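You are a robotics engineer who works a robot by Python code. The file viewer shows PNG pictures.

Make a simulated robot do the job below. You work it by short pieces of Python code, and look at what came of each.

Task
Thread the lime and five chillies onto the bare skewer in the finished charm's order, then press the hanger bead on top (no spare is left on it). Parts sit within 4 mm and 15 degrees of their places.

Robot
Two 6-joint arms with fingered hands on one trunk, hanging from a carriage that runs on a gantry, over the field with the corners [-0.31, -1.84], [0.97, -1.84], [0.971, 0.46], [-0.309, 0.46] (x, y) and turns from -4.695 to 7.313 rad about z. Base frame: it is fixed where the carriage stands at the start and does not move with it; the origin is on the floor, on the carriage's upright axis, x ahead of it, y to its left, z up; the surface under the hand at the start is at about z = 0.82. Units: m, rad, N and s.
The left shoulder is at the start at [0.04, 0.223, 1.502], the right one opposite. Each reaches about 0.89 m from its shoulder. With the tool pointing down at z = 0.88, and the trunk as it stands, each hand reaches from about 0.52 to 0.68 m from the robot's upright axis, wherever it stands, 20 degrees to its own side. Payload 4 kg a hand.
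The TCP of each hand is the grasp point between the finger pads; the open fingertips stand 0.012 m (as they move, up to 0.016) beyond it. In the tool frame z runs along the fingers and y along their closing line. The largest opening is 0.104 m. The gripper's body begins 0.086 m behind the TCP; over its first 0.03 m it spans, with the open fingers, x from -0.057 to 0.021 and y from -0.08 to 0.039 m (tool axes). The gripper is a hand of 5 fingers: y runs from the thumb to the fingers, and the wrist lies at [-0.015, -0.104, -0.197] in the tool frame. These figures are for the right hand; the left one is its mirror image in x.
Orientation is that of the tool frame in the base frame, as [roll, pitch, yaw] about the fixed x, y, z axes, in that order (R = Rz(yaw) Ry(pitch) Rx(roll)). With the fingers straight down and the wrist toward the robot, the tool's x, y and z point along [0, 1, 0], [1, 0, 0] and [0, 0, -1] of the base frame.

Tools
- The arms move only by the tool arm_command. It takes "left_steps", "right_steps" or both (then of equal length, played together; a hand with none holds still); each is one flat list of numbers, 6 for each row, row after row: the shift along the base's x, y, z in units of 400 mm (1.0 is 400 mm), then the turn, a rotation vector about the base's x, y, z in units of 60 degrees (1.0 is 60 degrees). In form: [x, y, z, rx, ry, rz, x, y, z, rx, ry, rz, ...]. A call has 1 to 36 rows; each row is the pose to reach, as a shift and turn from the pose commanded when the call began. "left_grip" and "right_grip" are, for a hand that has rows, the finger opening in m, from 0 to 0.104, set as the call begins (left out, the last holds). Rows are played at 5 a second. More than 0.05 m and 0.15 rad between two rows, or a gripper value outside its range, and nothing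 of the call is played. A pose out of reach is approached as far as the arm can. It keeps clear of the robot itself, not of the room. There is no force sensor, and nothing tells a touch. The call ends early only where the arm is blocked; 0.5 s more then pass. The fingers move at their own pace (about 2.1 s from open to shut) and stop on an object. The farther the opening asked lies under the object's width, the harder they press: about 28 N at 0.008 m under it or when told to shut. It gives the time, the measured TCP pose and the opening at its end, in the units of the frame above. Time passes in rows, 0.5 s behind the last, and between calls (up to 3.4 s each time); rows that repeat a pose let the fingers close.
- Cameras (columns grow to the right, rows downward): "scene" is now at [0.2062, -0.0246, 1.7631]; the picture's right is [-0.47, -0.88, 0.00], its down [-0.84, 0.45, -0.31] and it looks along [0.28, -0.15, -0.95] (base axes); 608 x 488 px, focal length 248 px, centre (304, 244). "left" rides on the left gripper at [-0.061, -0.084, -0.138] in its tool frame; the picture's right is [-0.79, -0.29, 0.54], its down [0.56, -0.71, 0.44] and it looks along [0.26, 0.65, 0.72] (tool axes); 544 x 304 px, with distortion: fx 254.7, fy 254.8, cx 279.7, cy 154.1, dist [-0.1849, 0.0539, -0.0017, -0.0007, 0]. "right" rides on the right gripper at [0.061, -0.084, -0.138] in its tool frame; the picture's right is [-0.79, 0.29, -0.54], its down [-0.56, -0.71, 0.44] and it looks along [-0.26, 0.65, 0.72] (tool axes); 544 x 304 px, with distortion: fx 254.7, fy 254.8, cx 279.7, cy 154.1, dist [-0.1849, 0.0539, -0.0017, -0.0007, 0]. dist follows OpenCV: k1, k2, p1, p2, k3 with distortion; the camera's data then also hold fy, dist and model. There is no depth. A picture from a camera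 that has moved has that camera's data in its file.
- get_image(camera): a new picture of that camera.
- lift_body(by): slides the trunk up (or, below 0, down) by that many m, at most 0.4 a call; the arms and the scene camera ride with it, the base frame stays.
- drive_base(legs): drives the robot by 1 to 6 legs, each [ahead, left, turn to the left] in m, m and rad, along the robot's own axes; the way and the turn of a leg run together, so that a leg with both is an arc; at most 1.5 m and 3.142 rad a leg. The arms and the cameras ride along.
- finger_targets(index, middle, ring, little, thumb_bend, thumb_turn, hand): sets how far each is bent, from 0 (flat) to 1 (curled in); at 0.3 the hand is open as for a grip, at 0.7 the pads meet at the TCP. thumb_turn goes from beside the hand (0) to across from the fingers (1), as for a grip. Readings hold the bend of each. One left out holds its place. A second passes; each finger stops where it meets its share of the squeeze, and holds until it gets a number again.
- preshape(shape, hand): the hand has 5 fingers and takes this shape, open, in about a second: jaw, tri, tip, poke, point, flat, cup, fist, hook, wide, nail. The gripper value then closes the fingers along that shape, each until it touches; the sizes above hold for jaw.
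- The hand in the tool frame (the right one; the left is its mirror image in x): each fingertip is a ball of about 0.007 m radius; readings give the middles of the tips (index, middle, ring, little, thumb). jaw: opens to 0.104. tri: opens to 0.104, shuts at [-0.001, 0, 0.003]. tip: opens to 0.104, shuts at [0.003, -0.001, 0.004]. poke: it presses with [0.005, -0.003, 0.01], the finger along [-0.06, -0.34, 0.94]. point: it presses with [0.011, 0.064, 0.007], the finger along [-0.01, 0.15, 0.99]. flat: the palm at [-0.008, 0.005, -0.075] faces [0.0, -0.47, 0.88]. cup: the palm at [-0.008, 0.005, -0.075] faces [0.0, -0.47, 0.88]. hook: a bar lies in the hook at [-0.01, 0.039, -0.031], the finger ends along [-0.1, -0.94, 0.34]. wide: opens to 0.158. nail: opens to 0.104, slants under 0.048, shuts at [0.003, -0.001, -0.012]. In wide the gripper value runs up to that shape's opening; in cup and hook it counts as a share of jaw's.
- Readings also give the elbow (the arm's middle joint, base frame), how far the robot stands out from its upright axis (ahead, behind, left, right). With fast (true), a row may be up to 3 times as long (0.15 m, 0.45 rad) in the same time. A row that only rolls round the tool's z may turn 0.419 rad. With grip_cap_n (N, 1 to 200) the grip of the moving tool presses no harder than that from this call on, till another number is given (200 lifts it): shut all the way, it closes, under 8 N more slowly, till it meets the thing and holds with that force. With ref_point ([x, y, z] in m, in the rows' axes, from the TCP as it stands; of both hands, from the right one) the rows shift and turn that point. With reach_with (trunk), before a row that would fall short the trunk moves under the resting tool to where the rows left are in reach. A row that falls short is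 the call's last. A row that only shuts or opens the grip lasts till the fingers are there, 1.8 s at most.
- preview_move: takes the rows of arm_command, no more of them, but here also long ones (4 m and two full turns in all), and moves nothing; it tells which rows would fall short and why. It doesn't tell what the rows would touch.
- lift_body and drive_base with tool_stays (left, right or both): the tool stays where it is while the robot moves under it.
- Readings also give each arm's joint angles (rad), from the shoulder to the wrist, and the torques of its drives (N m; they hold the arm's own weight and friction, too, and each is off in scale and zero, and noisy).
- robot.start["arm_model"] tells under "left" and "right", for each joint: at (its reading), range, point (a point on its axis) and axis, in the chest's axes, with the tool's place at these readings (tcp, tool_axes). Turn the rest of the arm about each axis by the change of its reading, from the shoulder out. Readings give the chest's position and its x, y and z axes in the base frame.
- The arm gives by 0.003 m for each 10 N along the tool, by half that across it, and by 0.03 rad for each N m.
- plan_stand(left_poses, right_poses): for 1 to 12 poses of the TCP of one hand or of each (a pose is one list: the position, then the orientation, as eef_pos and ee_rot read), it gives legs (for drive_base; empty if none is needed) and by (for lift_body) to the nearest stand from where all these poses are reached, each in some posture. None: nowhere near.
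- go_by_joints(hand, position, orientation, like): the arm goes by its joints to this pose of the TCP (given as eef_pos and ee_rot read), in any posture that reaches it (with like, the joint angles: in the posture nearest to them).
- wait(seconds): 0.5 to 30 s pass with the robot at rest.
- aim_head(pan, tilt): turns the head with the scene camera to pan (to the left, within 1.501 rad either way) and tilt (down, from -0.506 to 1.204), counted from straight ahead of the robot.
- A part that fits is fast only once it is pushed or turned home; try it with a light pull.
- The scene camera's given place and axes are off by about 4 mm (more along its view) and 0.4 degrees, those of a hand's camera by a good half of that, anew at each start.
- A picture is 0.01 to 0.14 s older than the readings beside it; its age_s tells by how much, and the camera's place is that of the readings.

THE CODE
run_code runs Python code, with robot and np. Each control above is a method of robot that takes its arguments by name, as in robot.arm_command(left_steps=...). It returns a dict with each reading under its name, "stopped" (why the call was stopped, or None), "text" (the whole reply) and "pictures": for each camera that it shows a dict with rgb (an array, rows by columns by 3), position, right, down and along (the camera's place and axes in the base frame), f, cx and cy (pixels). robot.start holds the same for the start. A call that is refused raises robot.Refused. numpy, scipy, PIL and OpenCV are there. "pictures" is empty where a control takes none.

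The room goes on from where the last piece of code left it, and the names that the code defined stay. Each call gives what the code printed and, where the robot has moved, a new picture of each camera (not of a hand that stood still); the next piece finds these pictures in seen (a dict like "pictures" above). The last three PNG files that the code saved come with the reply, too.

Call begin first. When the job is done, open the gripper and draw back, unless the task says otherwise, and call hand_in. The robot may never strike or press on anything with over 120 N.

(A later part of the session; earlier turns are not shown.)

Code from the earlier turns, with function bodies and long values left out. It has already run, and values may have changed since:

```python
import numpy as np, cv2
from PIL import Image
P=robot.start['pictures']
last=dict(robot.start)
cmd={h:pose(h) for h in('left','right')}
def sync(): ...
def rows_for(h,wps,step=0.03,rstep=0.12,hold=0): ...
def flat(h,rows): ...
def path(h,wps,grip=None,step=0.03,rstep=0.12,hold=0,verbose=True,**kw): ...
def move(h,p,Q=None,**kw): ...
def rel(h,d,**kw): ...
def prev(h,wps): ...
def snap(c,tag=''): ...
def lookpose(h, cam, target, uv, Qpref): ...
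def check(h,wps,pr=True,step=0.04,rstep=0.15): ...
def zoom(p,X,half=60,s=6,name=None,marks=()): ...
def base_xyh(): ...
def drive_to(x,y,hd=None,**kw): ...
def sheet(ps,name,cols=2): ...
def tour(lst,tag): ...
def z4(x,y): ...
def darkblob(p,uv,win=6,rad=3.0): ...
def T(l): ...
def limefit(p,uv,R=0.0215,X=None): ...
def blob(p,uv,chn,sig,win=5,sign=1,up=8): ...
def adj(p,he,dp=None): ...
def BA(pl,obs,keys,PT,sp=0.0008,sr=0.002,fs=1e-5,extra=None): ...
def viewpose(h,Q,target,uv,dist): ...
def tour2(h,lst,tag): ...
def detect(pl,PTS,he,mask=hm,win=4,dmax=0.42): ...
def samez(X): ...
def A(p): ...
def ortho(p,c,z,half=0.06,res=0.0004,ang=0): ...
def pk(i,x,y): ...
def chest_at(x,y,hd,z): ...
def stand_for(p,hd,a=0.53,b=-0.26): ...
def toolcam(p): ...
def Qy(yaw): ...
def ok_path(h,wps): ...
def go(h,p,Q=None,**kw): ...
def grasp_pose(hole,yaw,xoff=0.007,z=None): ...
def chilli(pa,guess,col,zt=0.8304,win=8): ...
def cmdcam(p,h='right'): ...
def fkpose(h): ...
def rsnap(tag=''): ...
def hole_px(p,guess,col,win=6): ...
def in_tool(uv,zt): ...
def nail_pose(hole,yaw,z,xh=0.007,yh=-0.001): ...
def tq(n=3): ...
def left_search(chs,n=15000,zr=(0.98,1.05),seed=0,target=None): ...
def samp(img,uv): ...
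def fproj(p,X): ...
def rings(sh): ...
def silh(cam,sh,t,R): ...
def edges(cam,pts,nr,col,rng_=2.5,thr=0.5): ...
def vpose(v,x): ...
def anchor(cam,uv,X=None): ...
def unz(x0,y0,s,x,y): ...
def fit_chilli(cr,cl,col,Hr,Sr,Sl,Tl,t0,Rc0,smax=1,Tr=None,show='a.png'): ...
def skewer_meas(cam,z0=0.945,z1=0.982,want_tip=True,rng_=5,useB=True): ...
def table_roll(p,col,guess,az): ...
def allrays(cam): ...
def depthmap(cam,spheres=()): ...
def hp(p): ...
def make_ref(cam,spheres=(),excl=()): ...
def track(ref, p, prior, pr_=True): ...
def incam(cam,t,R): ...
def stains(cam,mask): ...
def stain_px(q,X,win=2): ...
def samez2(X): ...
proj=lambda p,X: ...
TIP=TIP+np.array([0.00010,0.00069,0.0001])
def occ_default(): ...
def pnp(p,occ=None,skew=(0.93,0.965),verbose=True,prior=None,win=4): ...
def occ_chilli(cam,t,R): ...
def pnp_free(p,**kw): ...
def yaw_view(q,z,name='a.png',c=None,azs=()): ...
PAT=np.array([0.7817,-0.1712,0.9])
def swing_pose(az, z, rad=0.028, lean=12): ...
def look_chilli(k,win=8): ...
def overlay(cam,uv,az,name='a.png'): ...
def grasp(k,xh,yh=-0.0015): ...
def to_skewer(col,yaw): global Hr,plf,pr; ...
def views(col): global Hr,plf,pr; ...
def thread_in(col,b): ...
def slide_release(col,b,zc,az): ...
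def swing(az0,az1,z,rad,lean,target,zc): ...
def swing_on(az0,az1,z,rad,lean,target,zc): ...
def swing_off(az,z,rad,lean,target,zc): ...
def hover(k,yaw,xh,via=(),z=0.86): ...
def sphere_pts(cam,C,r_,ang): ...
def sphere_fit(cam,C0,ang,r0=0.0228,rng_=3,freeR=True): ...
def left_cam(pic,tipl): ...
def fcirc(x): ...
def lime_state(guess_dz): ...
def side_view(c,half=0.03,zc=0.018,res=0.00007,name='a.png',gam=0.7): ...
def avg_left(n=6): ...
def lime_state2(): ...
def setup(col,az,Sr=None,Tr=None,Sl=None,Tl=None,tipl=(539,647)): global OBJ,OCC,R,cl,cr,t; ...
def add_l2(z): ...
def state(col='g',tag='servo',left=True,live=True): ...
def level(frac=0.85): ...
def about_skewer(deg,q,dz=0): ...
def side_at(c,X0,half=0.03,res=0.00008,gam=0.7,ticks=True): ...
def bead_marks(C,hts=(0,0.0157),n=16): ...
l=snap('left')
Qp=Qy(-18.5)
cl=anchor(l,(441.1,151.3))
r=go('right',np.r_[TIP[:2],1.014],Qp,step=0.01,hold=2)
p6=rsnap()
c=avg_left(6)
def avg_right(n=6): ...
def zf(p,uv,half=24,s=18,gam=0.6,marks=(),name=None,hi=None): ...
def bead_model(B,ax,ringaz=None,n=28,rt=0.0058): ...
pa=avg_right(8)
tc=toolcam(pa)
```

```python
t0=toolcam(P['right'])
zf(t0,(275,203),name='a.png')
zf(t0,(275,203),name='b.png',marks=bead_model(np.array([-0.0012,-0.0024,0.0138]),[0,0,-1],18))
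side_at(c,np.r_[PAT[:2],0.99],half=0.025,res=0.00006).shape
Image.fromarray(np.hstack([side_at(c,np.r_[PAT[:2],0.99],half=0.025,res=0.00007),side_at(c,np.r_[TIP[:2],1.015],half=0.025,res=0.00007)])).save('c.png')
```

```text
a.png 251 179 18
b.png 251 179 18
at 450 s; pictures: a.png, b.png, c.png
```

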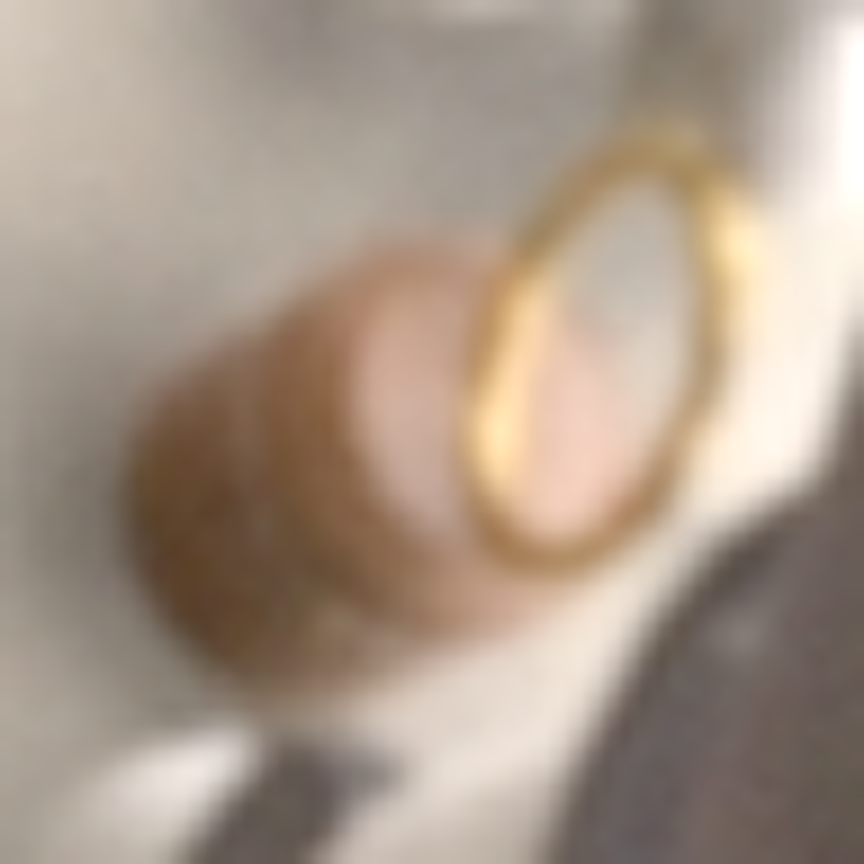

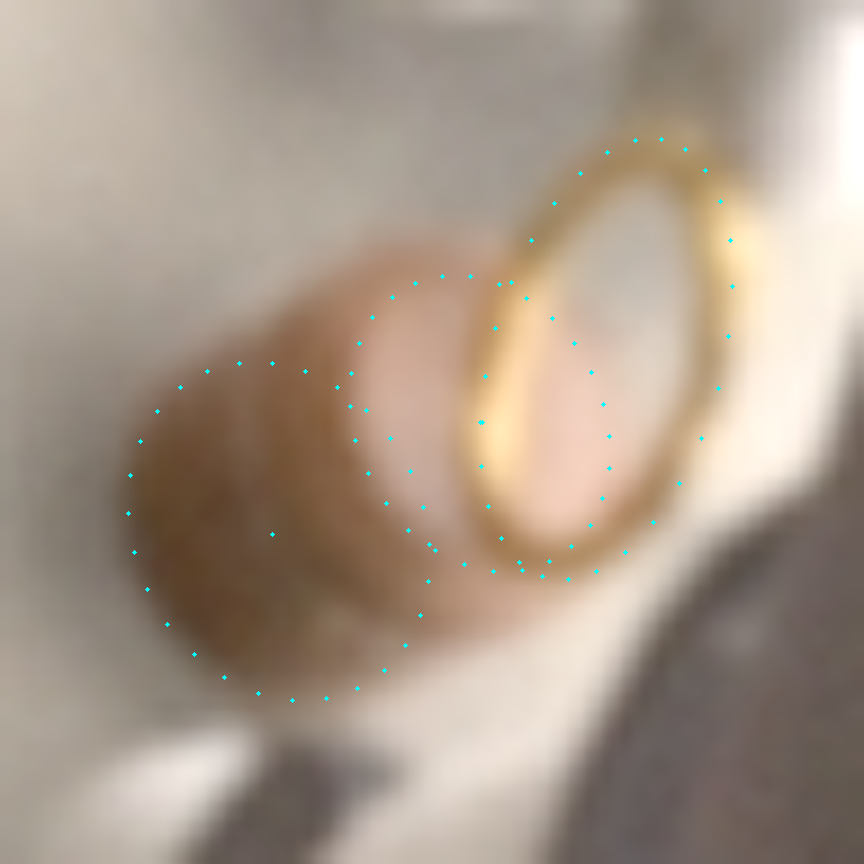

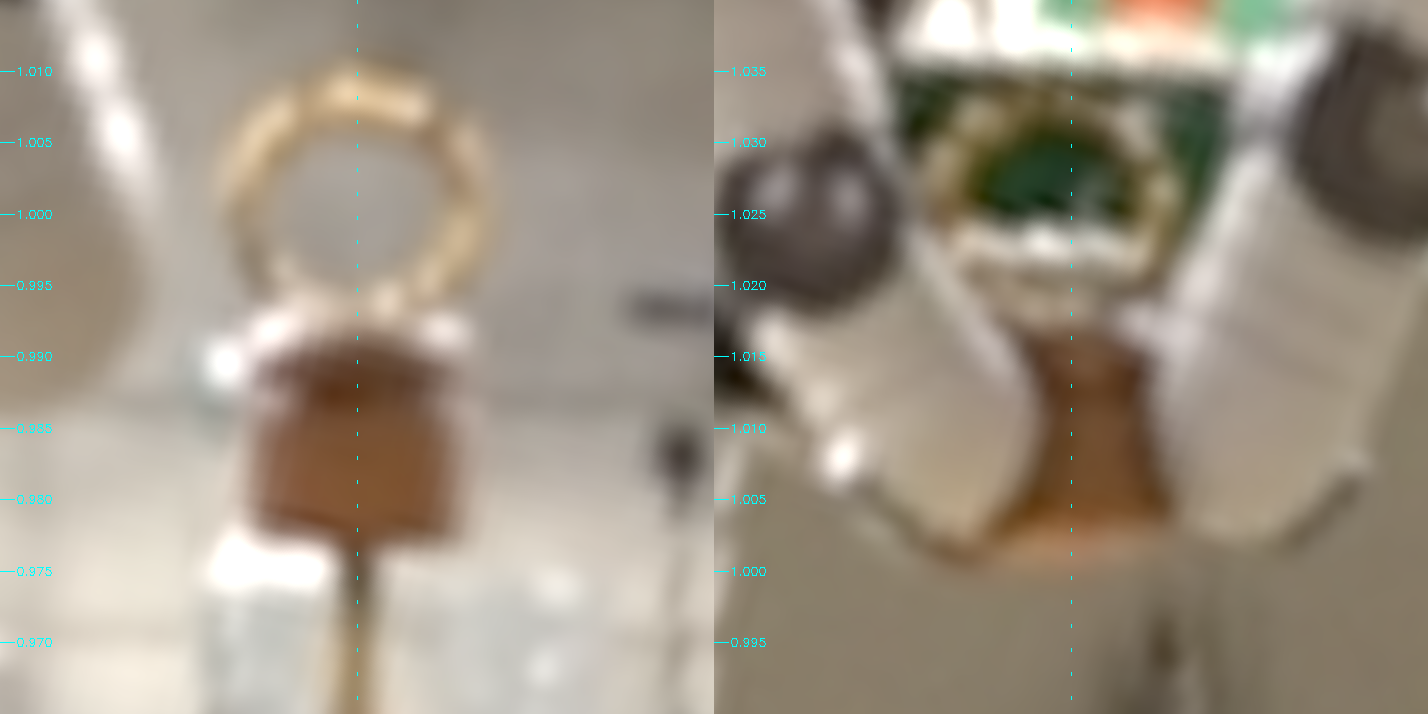

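```python
P['right']=pa
for zb in (0.0105,0.0115,0.0125):
    Bt=in_tool((269.55,203.3),zb);Tt=in_tool((255.8,207.7),zb+0.0162);print(zb,Bt,Tt,(Tt-Bt)*1000)
zb=0.0115;Bt=in_tool((269.55,203.3),zb)
from scipy.spatial.transform import Rotation as Rot_
Qq=Qp@Rot_.from_euler('x',-3.3,degrees=True).as_matrix()
print(Qq@np.array([0,np.sin(np.radians(3.3)),-np.cos(np.radians(3.3))]))
Bw=cmd['right'][0]+Qp@Bt;print('bead bottom (cmd frame)',Bw)
```

```text
0.0105 [-0.0013  0.0009  0.0105] [0.0013 0.0007 0.0267] [ 2.6888 -0.1721 16.2   ]
0.0115 [-0.0018  0.0015  0.0115] [0.001  0.0013 0.0277] [ 2.7449 -0.2313 16.2   ]
0.0125 [-0.0022  0.0021  0.0125] [0.0006 0.0018 0.0287] [ 2.8009 -0.2906 16.2   ]
[-0.  0.  1.]
bead bottom (cmd frame) [ 0.6116 -0.1736  1.0025]
at 450 s; pictures: none, as the robot has not moved
```

```python
Bw2=Bw+Qp@np.array([0.0027,0.0,0])+np.array([0,0,-0.010])
r=go('right',Bw2-Qq@Bt,Qq,step=0.004,hold=2)
print(r['right_joint torques'],r['right_fingertips'],r['right_width'])
def look(zc=0.008):
    global pa,c
    pa=avg_right(6);P['right']=pa;c=avg_left(6)
    side_view(c,half=0.026,zc=zc,res=0.00006,name='a.png')
    zf(toolcam(pa),(270,201),name='b.png')
look(0.016)
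```

```text
right at [ 0.6107 -0.1708  1.0035] err mm [-0.3 -2.1 -0.4] rot err deg [0.14 0.07 0.23] w 0.007
[14.57, 3.24, -0.08, 7.79, -0.41, 0.55, 0.09] [[0.0055, 0.0102, 0.0036], [-0.0099, 0.0091, 0.0044], [-0.0274, -0.0039, -0.0652], [-0.0429, -0.0065, -0.0691], [0.0003, -0.0106, 0.003]] 0.007
b.png 246 177 18
at 451 s; pictures: scene, right, a.png, b.png
```

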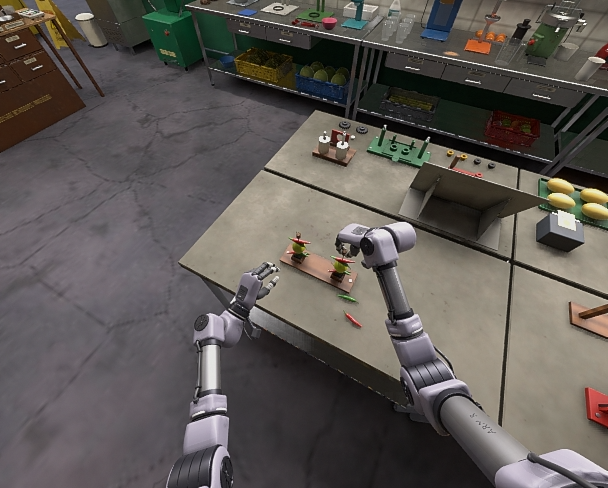

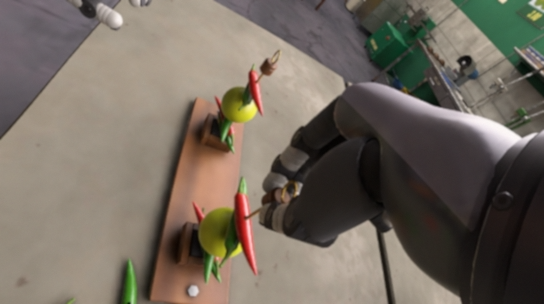

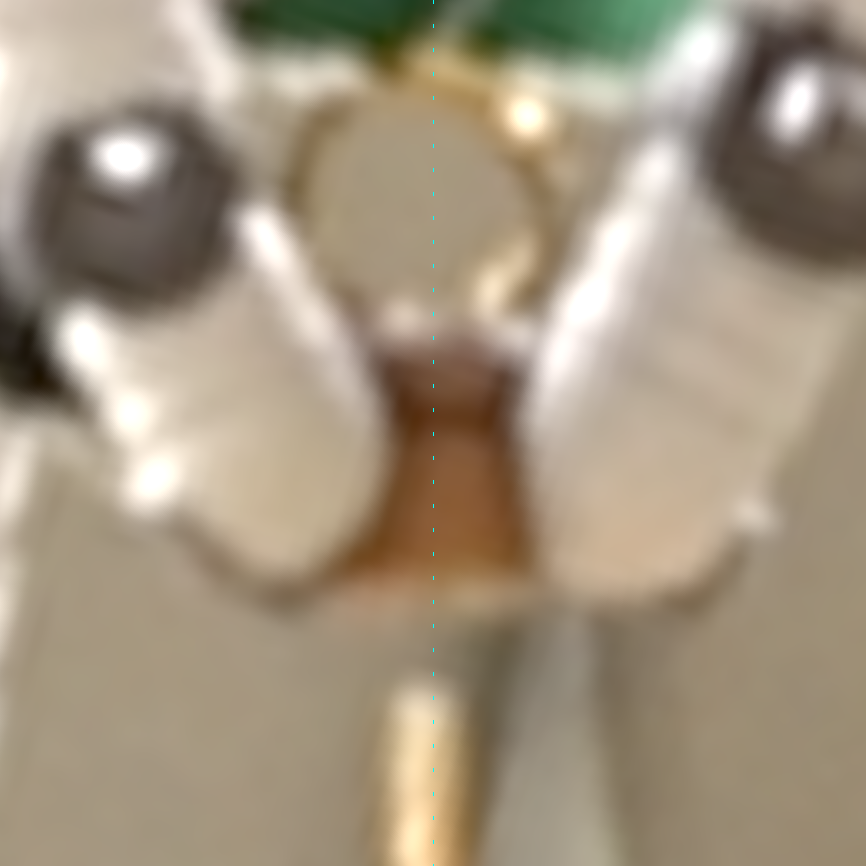

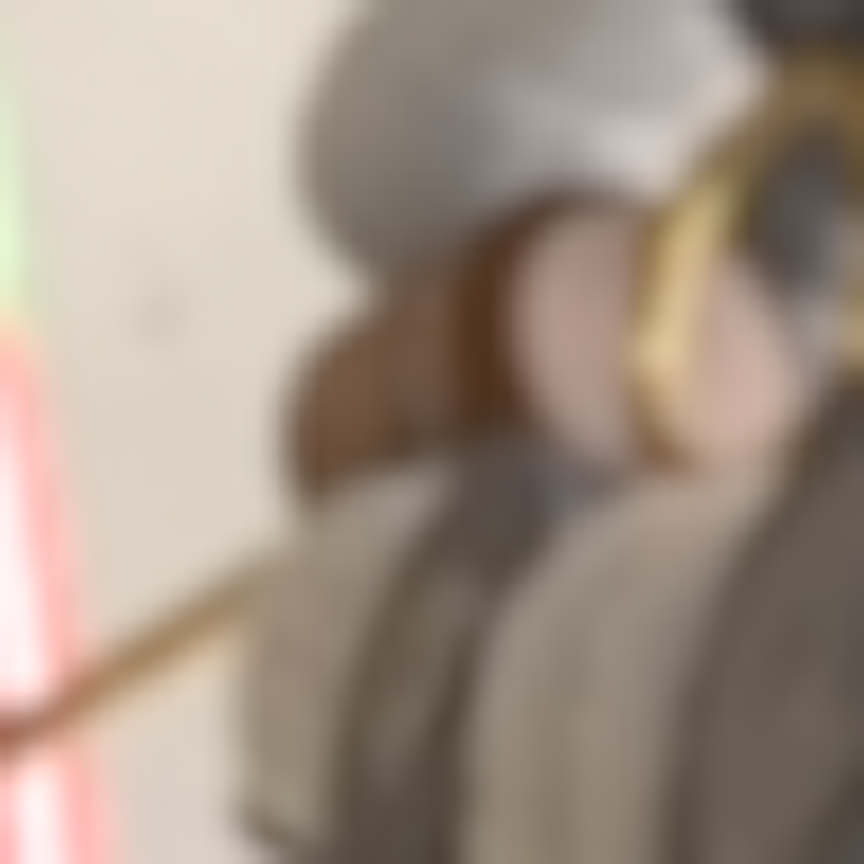

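```python
def tq(n=4):
    T=[]
    for i in range(n):
        r=robot.get_image(camera='scene')
        if 'right_joint torques' in r: T.append(r['right_joint torques'])
    return np.round(np.mean(T,0),2) if T else last['right_joint torques']
views=[]
for dz in (0.004,0.002):
    r=rel('right',[0,0,-dz],step=0.002,hold=1)
    print(r['right_joint torques'],r['right_fingertips'][0],r['right_fingertips'][4],r['right_width'])
    c=avg_left(4);views.append(side_view(c,half=0.02,zc=0.002,res=0.00006,name=None))
sheet(views,'a.png',cols=2)
pa=avg_right(5);P['right']=pa;zf(toolcam(pa),(266,203),name='b.png',marks=[(269.55,203.3)])
```

```text
right at [ 0.61   -0.1692  1.0005] err mm [-1.  -0.5  0.6] rot err deg [ 0.11 -0.04  0.23] w 0.007
[13.42, 2.06, -0.32, 7.53, -0.45, 0.63, 0.05] [0.0055, 0.0102, 0.0036] [0.0003, -0.0106, 0.003] 0.007
right at [ 0.6108 -0.1702  0.9977] err mm [-0.2 -1.5 -0.2] rot err deg [ 0.11 -0.04  0.23] w 0.007
[13.91, 2.17, -0.29, 7.77, -0.57, 0.61, -0.01] [0.0055, 0.0102, 0.0036] [0.0003, -0.0106, 0.003] 0.007
b.png 242 179 18
at 452 s; pictures: scene, right, a.png, b.png
```

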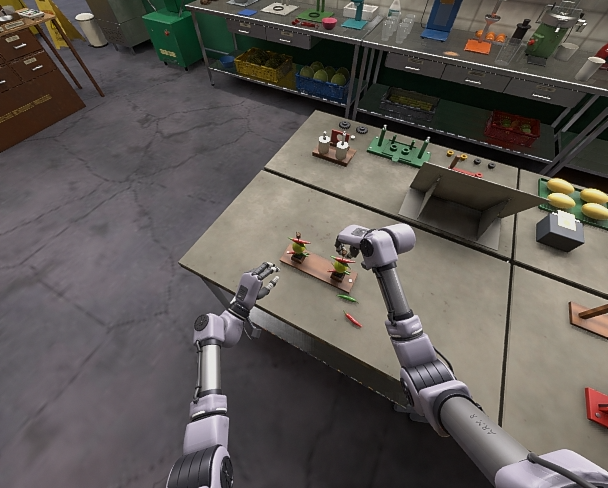

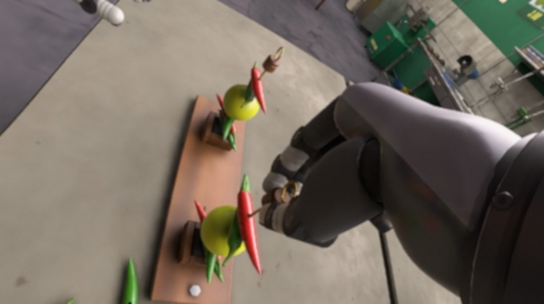

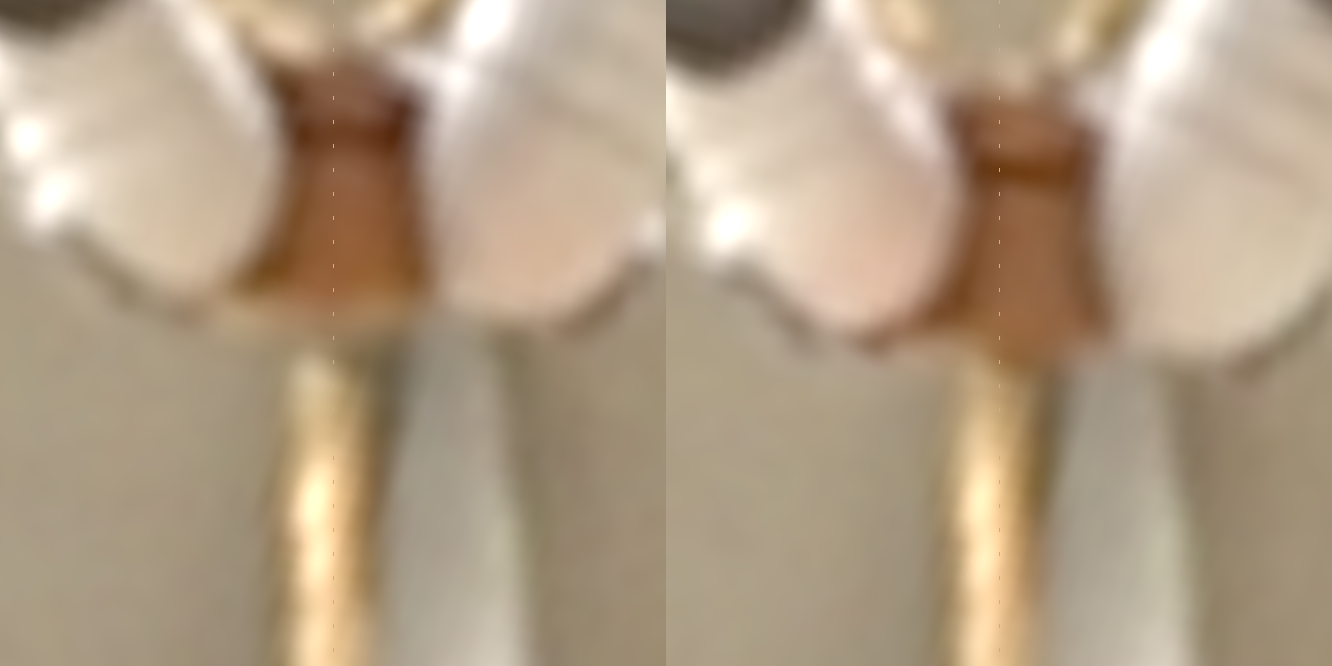

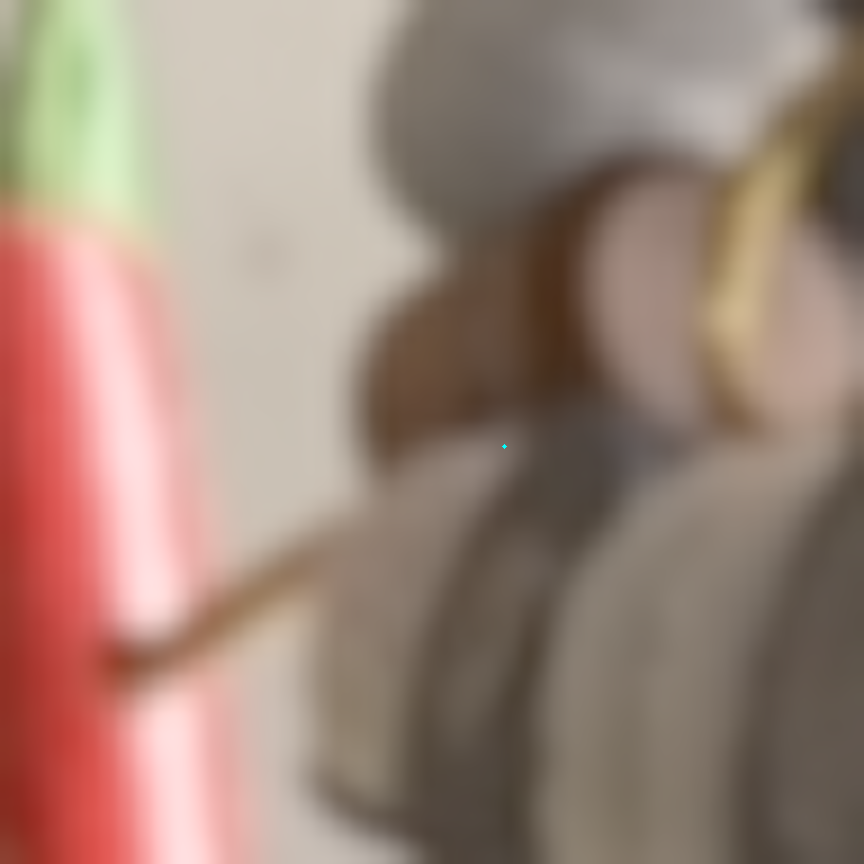

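```python
def stepdown(dzs,hold=1):
    global c,pa
    views=[]
    for dz in dzs:
        r=rel('right',[0,0,-dz],step=0.002,hold=hold)
        print(r['right_joint torques'],r['right_fingertips'][0],r['right_fingertips'][4],r['right_width'])
        c=avg_left(4);views.append(side_at(c,np.r_[TIP[:2],0.984],half=0.028,res=0.00008))
    sheet(views,'a.png',cols=2)
    pa=avg_right(5);P['right']=pa;zf(toolcam(pa),(272,201),name='b.png',marks=[(269.55,203.3)])
stepdown([0.002,0.002])
```

```text
right at [ 0.6095 -0.1694  0.9956] err mm [-1.5 -0.7 -0.3] rot err deg [ 0.11 -0.04  0.23] w 0.007
[13.37, 2.27, -0.75, 7.29, -0.39, 0.58, -0.04] [0.0055, 0.0102, 0.0036] [0.0003, -0.0106, 0.003] 0.007
right at [ 0.6105 -0.1702  0.9928] err mm [-0.5 -1.5 -1.1] rot err deg [0.14 0.07 0.23] w 0.007
[13.79, 2.29, 0.09, 7.35, -0.45, 0.62, -0.08] [0.0055, 0.0102, 0.0036] [0.0003, -0.0106, 0.003] 0.007
b.png 248 177 18
at 453 s; pictures: scene, right, a.png, b.png
```

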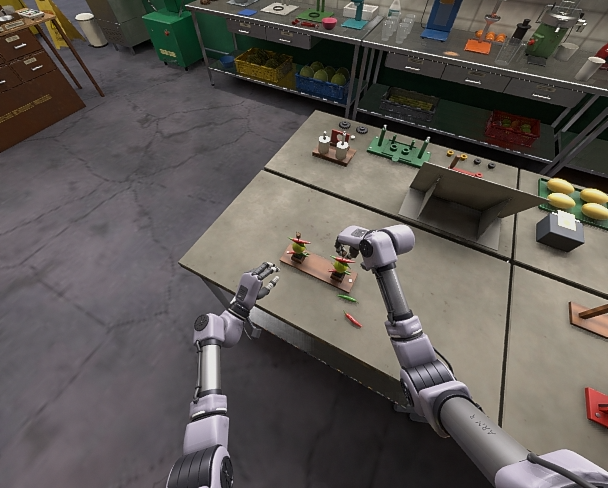

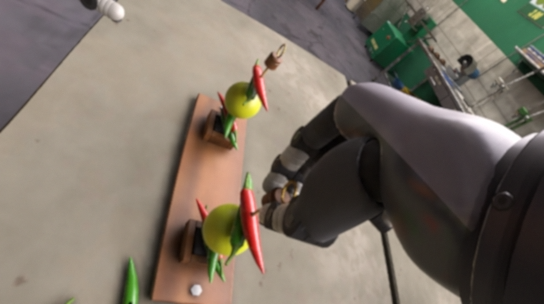

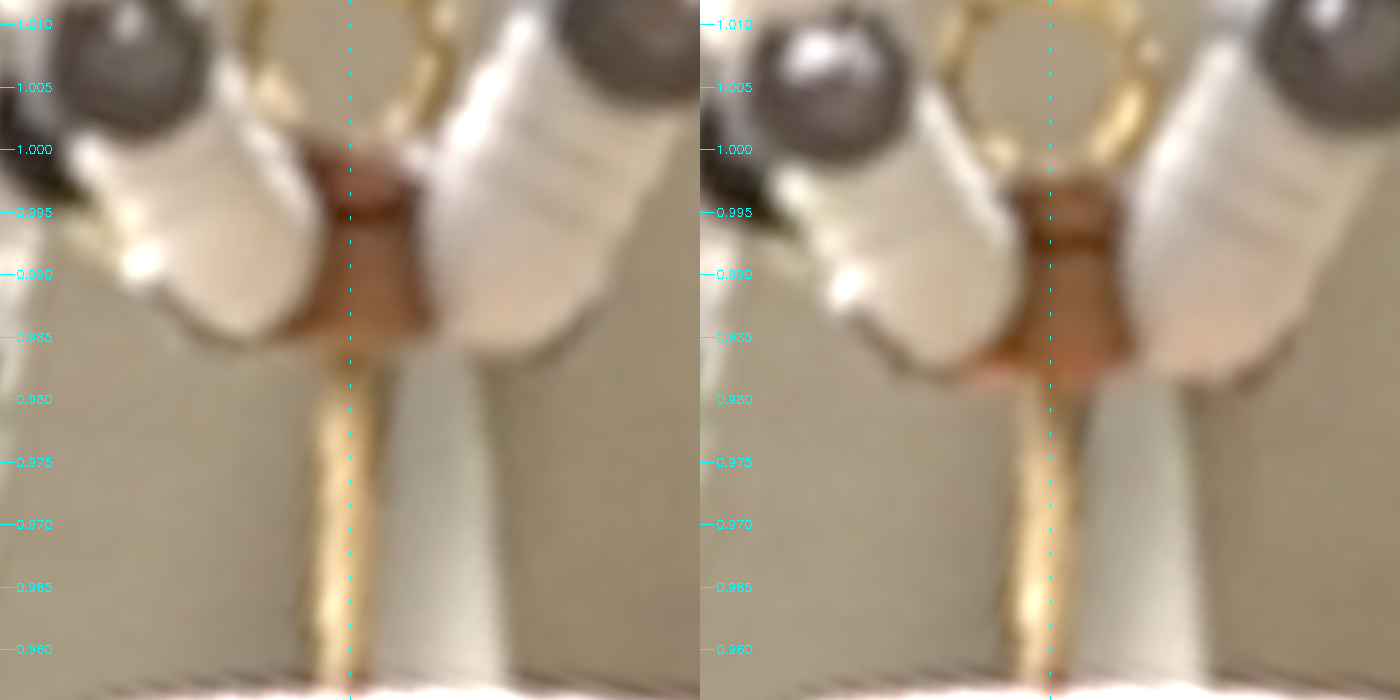

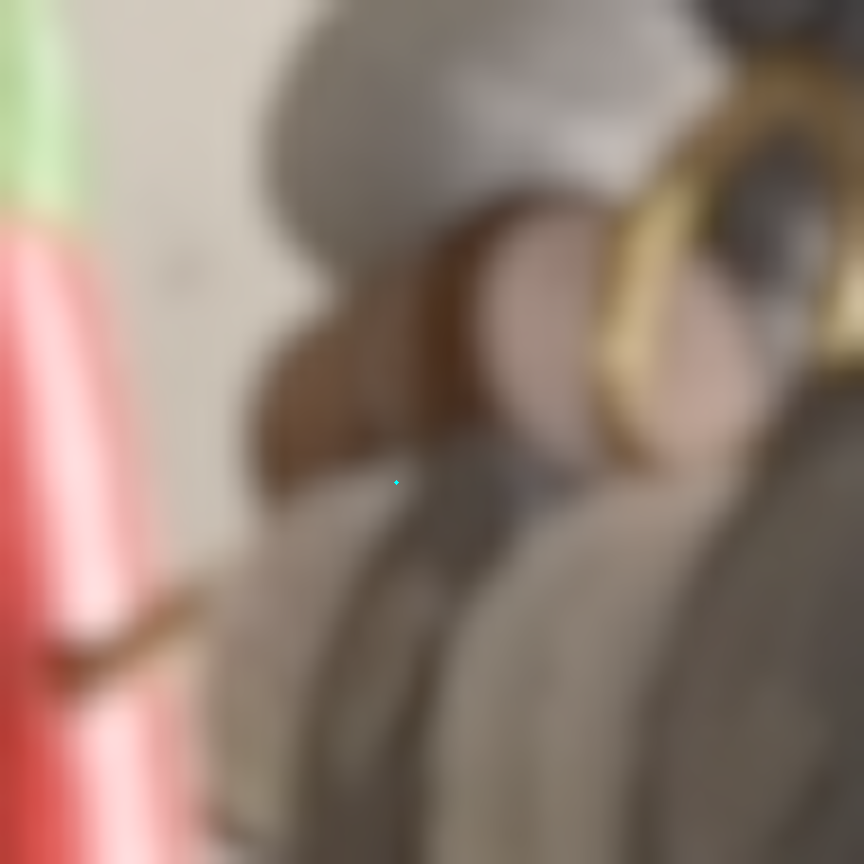

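```python
stepdown([0.002,0.002])
```

```text
right at [ 0.6102 -0.1698  0.9916] err mm [-0.8 -1.1 -0.3] rot err deg [0.14 0.07 0.23] w 0.007
[14.29, 2.39, -0.43, 7.44, -0.49, 0.58, 0.01] [0.0055, 0.0102, 0.0036] [0.0003, -0.0106, 0.003] 0.007
right at [ 0.6099 -0.1687  0.9894] err mm [-1.1 -0.  -0.5] rot err deg [0.14 0.07 0.23] w 0.007
[13.34, 2.02, -0.02, 7.45, -0.51, 0.64, -0.06] [0.0055, 0.0102, 0.0036] [0.0003, -0.0106, 0.003] 0.007
b.png 248 177 18
at 454 s; pictures: scene, right, a.png, b.png
```

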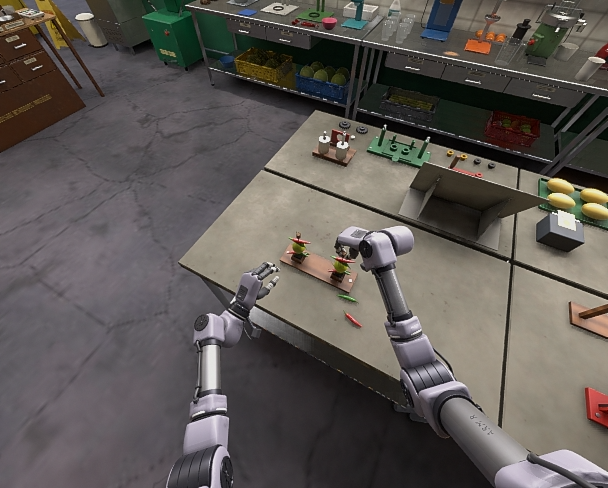

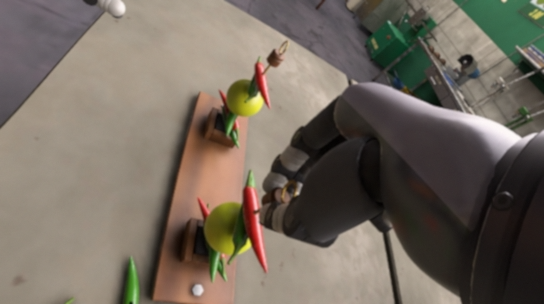

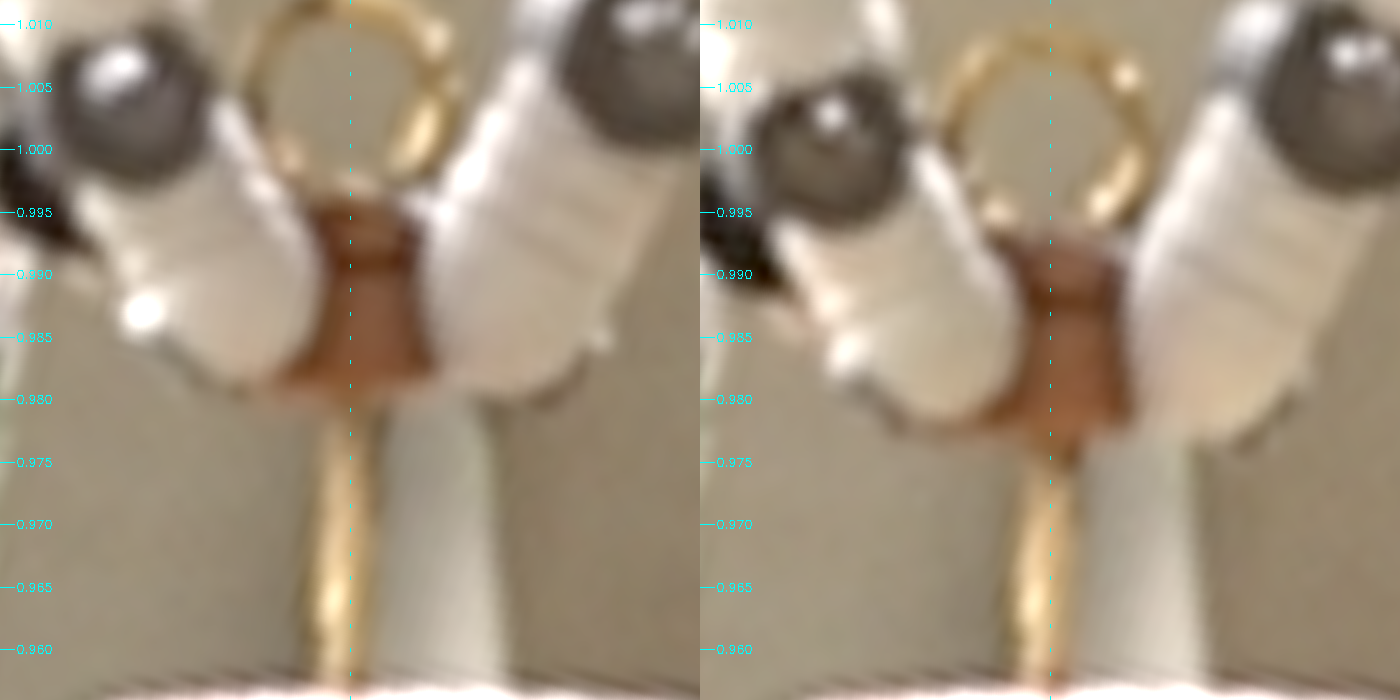

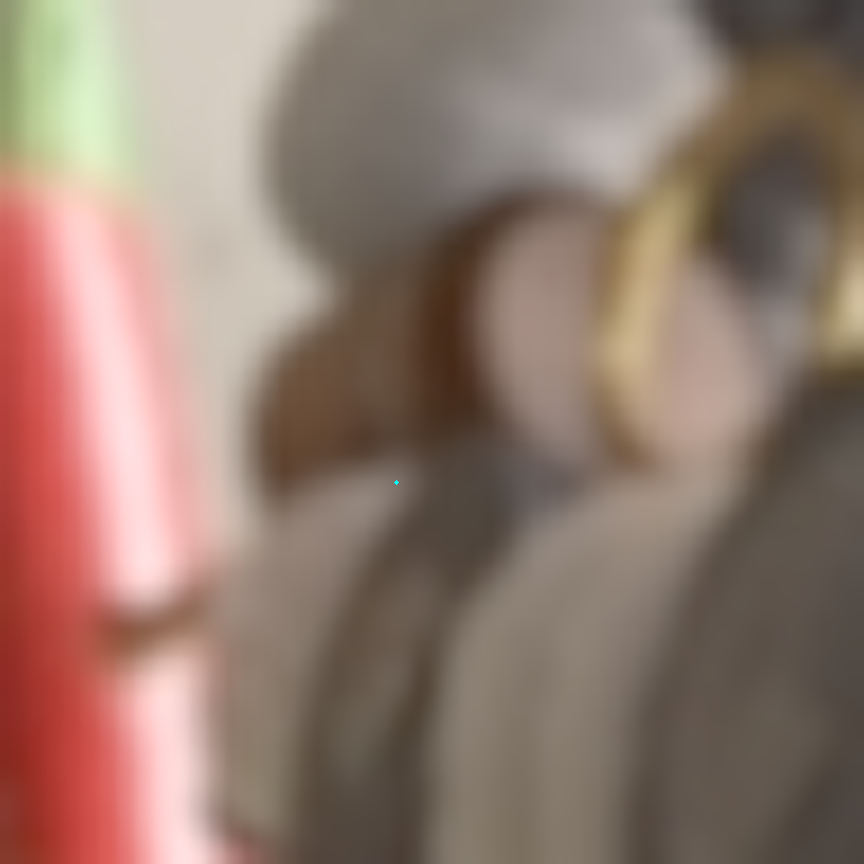

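```python
stepdown([0.0015,0.0015],hold=2)
```

```text
right at [ 0.6095 -0.1694  0.9885] err mm [-1.5 -0.7  0.1] rot err deg [0.14 0.07 0.23] w 0.007
[13.18, 2.05, -0.31, 7.42, -0.5, 0.64, 0.0] [0.0056, 0.011, 0.0034] [0.0003, -0.0106, 0.003] 0.007
right at [ 0.61   -0.1708  0.9882] err mm [-1.  -2.1  1.3] rot err deg [0.   0.   0.23] w 0.0071
[12.35, 1.91, -0.41, 6.43, -0.55, 0.31, -0.14] [0.006, 0.0103, 0.004] [0.0003, -0.0106, 0.003] 0.0071
b.png 248 177 18
at 456 s; pictures: scene, a.png, b.png
```

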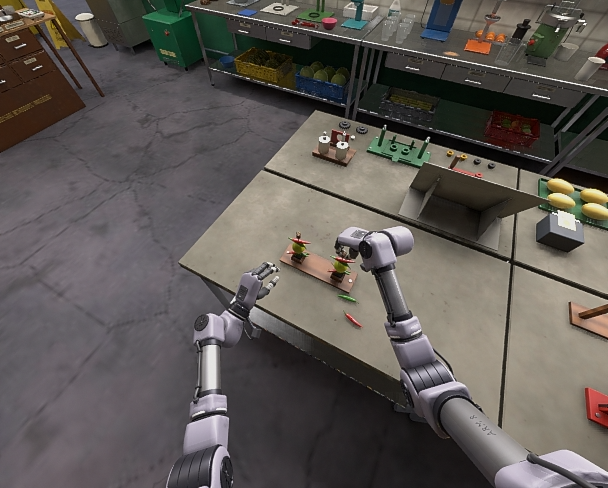

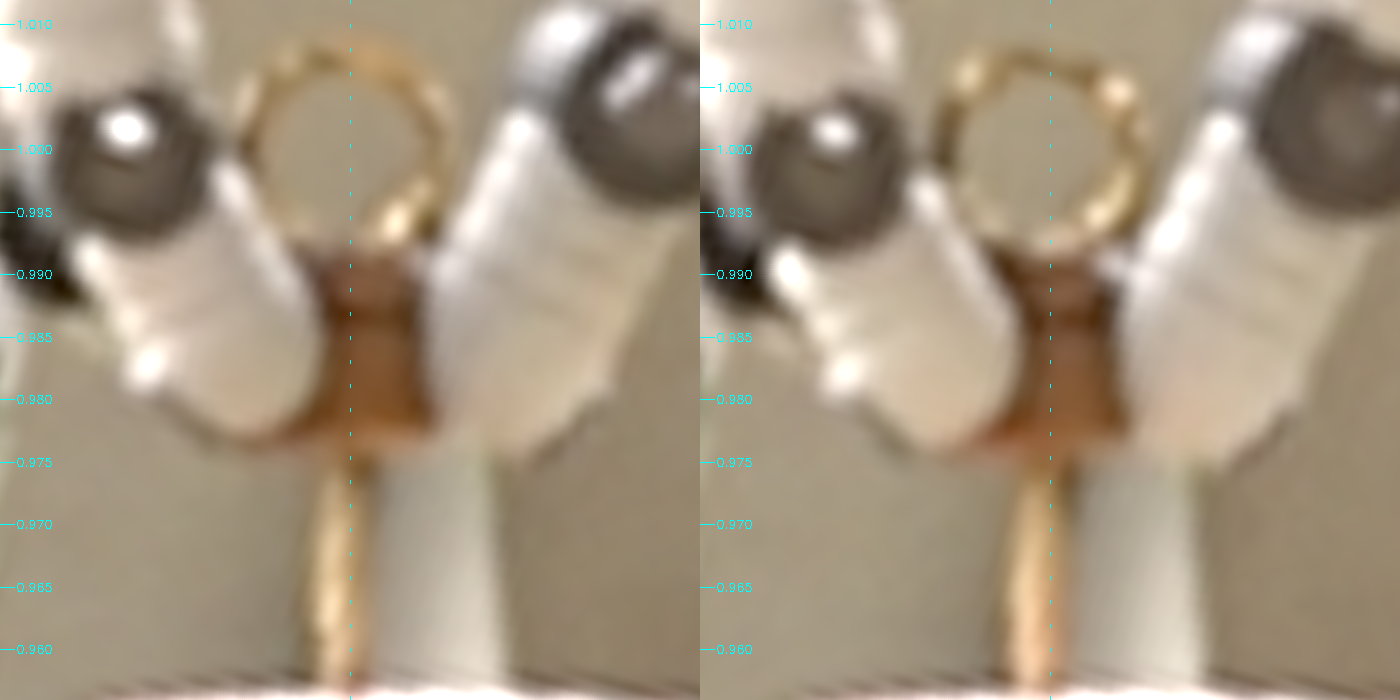

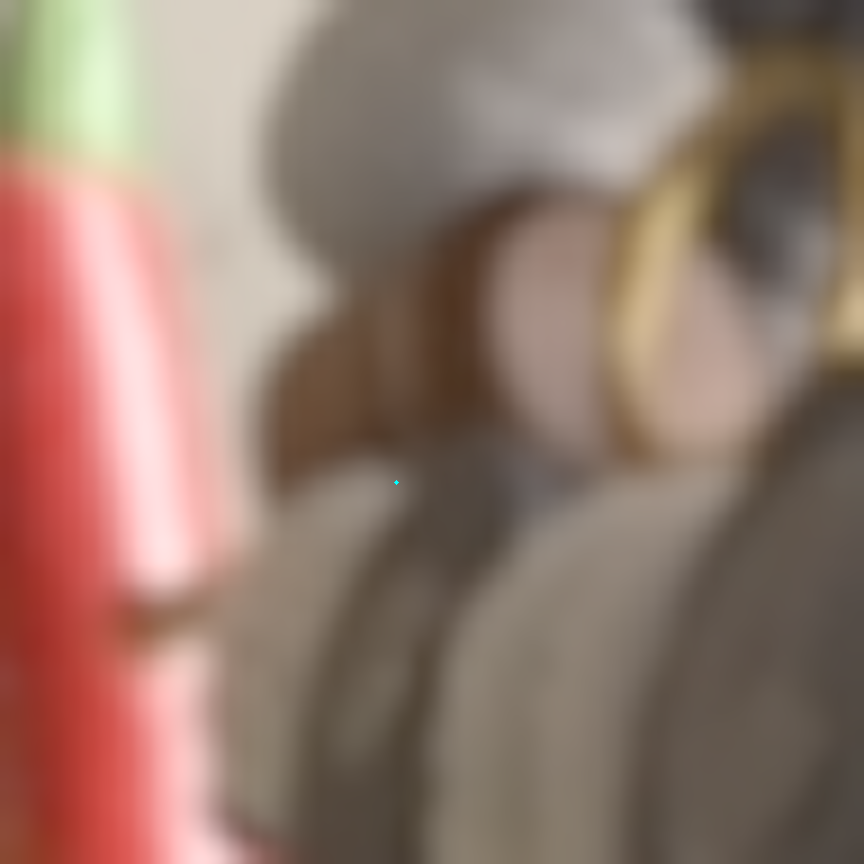

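```python
r=move('right',cmd['right'][0],None,hold=4,grip=0.0,grip_cap_n=22)
print(r['right_joint torques'],r['right_fingertips'],r['right_width'])
stepdown([0.0015,0.0015],hold=3)
```

```text
right at [ 0.61   -0.1708  0.9881] err mm [-1.  -2.1  1.2] rot err deg [ 0.11 -0.04  0.35] w 0.0061
[12.94, 2.59, -0.43, 6.79, -0.48, 0.46, 0.0] [[0.006, 0.0103, 0.004], [-0.0108, 0.0081, 0.0036], [-0.0274, -0.0039, -0.0652], [-0.0429, -0.0065, -0.0691], [0.0002, -0.0095, 0.0017]] 0.0061
right at [ 0.6103 -0.1713  0.988 ] err mm [-0.7 -2.6  2.6] rot err deg [0.   0.   0.35] w 0.0061
[12.06, 2.6, -0.36, 6.23, -0.54, 0.35, 0.02] [0.006, 0.0103, 0.004] [0.0002, -0.0095, 0.0017] 0.0061
right at [ 0.6107 -0.1714  0.9874] err mm [-0.3 -2.7  3.5] rot err deg [-0.14 -0.07  0.23] w 0.006
[10.76, 2.12, -0.09, 5.35, -0.55, 0.09, -0.06] [0.006, 0.0103, 0.004] [0.0002, -0.0095, 0.0017] 0.006
b.png 248 177 18
at 459 s; pictures: scene, a.png, b.png
```

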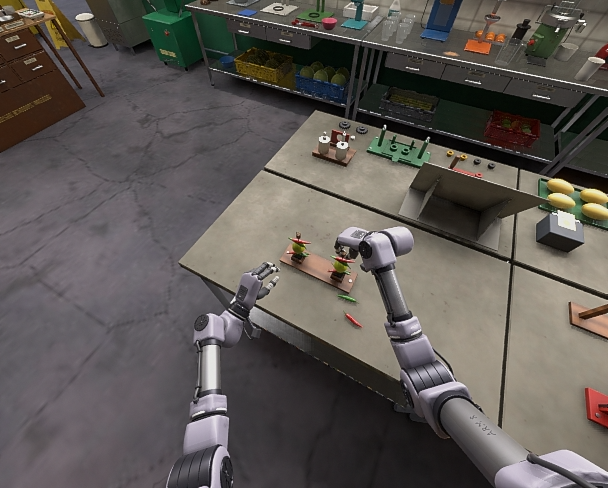

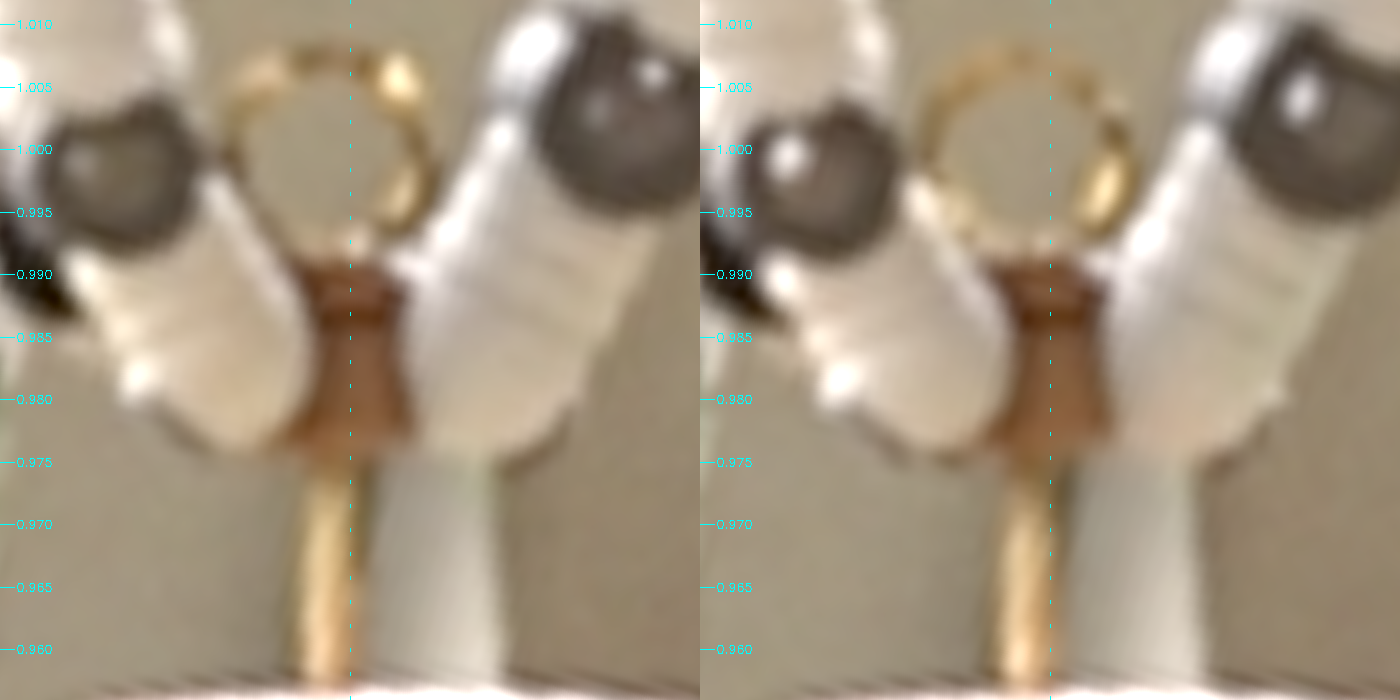

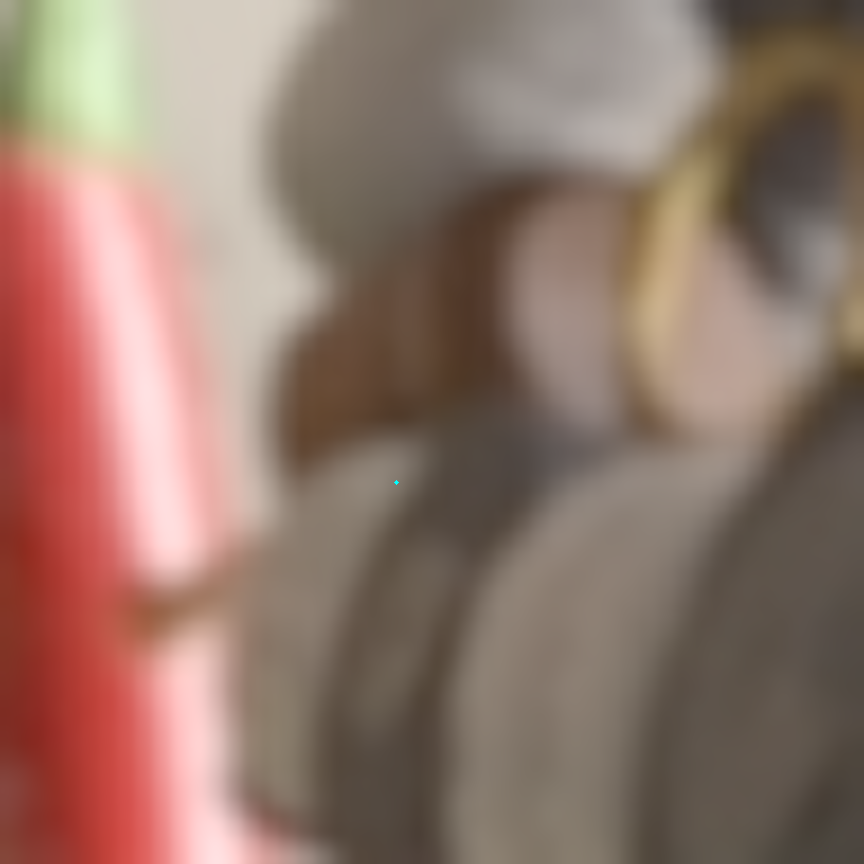

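```python
views=[]
for d in ([-0.0012,0.0014,-0.002],[-0.0003,0.0007,-0.002]):
    r=rel('right',d,step=0.002,hold=3)
    print(r['right_joint torques'],r['right_fingertips'][0],r['right_fingertips'][4],r['right_width'])
    c=avg_left(4);views.append(side_at(c,np.r_[TIP[:2],0.984],half=0.028,res=0.00008))
sheet(views,'a.png',cols=2)
pa=avg_right(5);P['right']=pa;zf(toolcam(pa),(272,201),name='b.png',marks=[(269.55,203.3)]);
```

```text
right at [ 0.6105 -0.1709  0.9871] err mm [ 0.7 -3.6  5.2] rot err deg [-0.2  -0.05  0.23] w 0.006
[9.59, 2.07, -0.45, 4.19, -0.53, -0.1, -0.03] [0.006, 0.0103, 0.004] [0.0002, -0.0095, 0.0017] 0.006
right at [ 0.6098 -0.1698  0.9868] err mm [ 0.3 -3.2  6.9] rot err deg [-0.2  -0.24  0.18] w 0.0061
[7.81, 1.86, -0.44, 2.92, -0.69, -0.45, -0.19] [0.0064, 0.0116, 0.0035] [0.0002, -0.0095, 0.0017] 0.0061
b.png 248 177 18
at 461 s; pictures: scene, a.png, b.png
```

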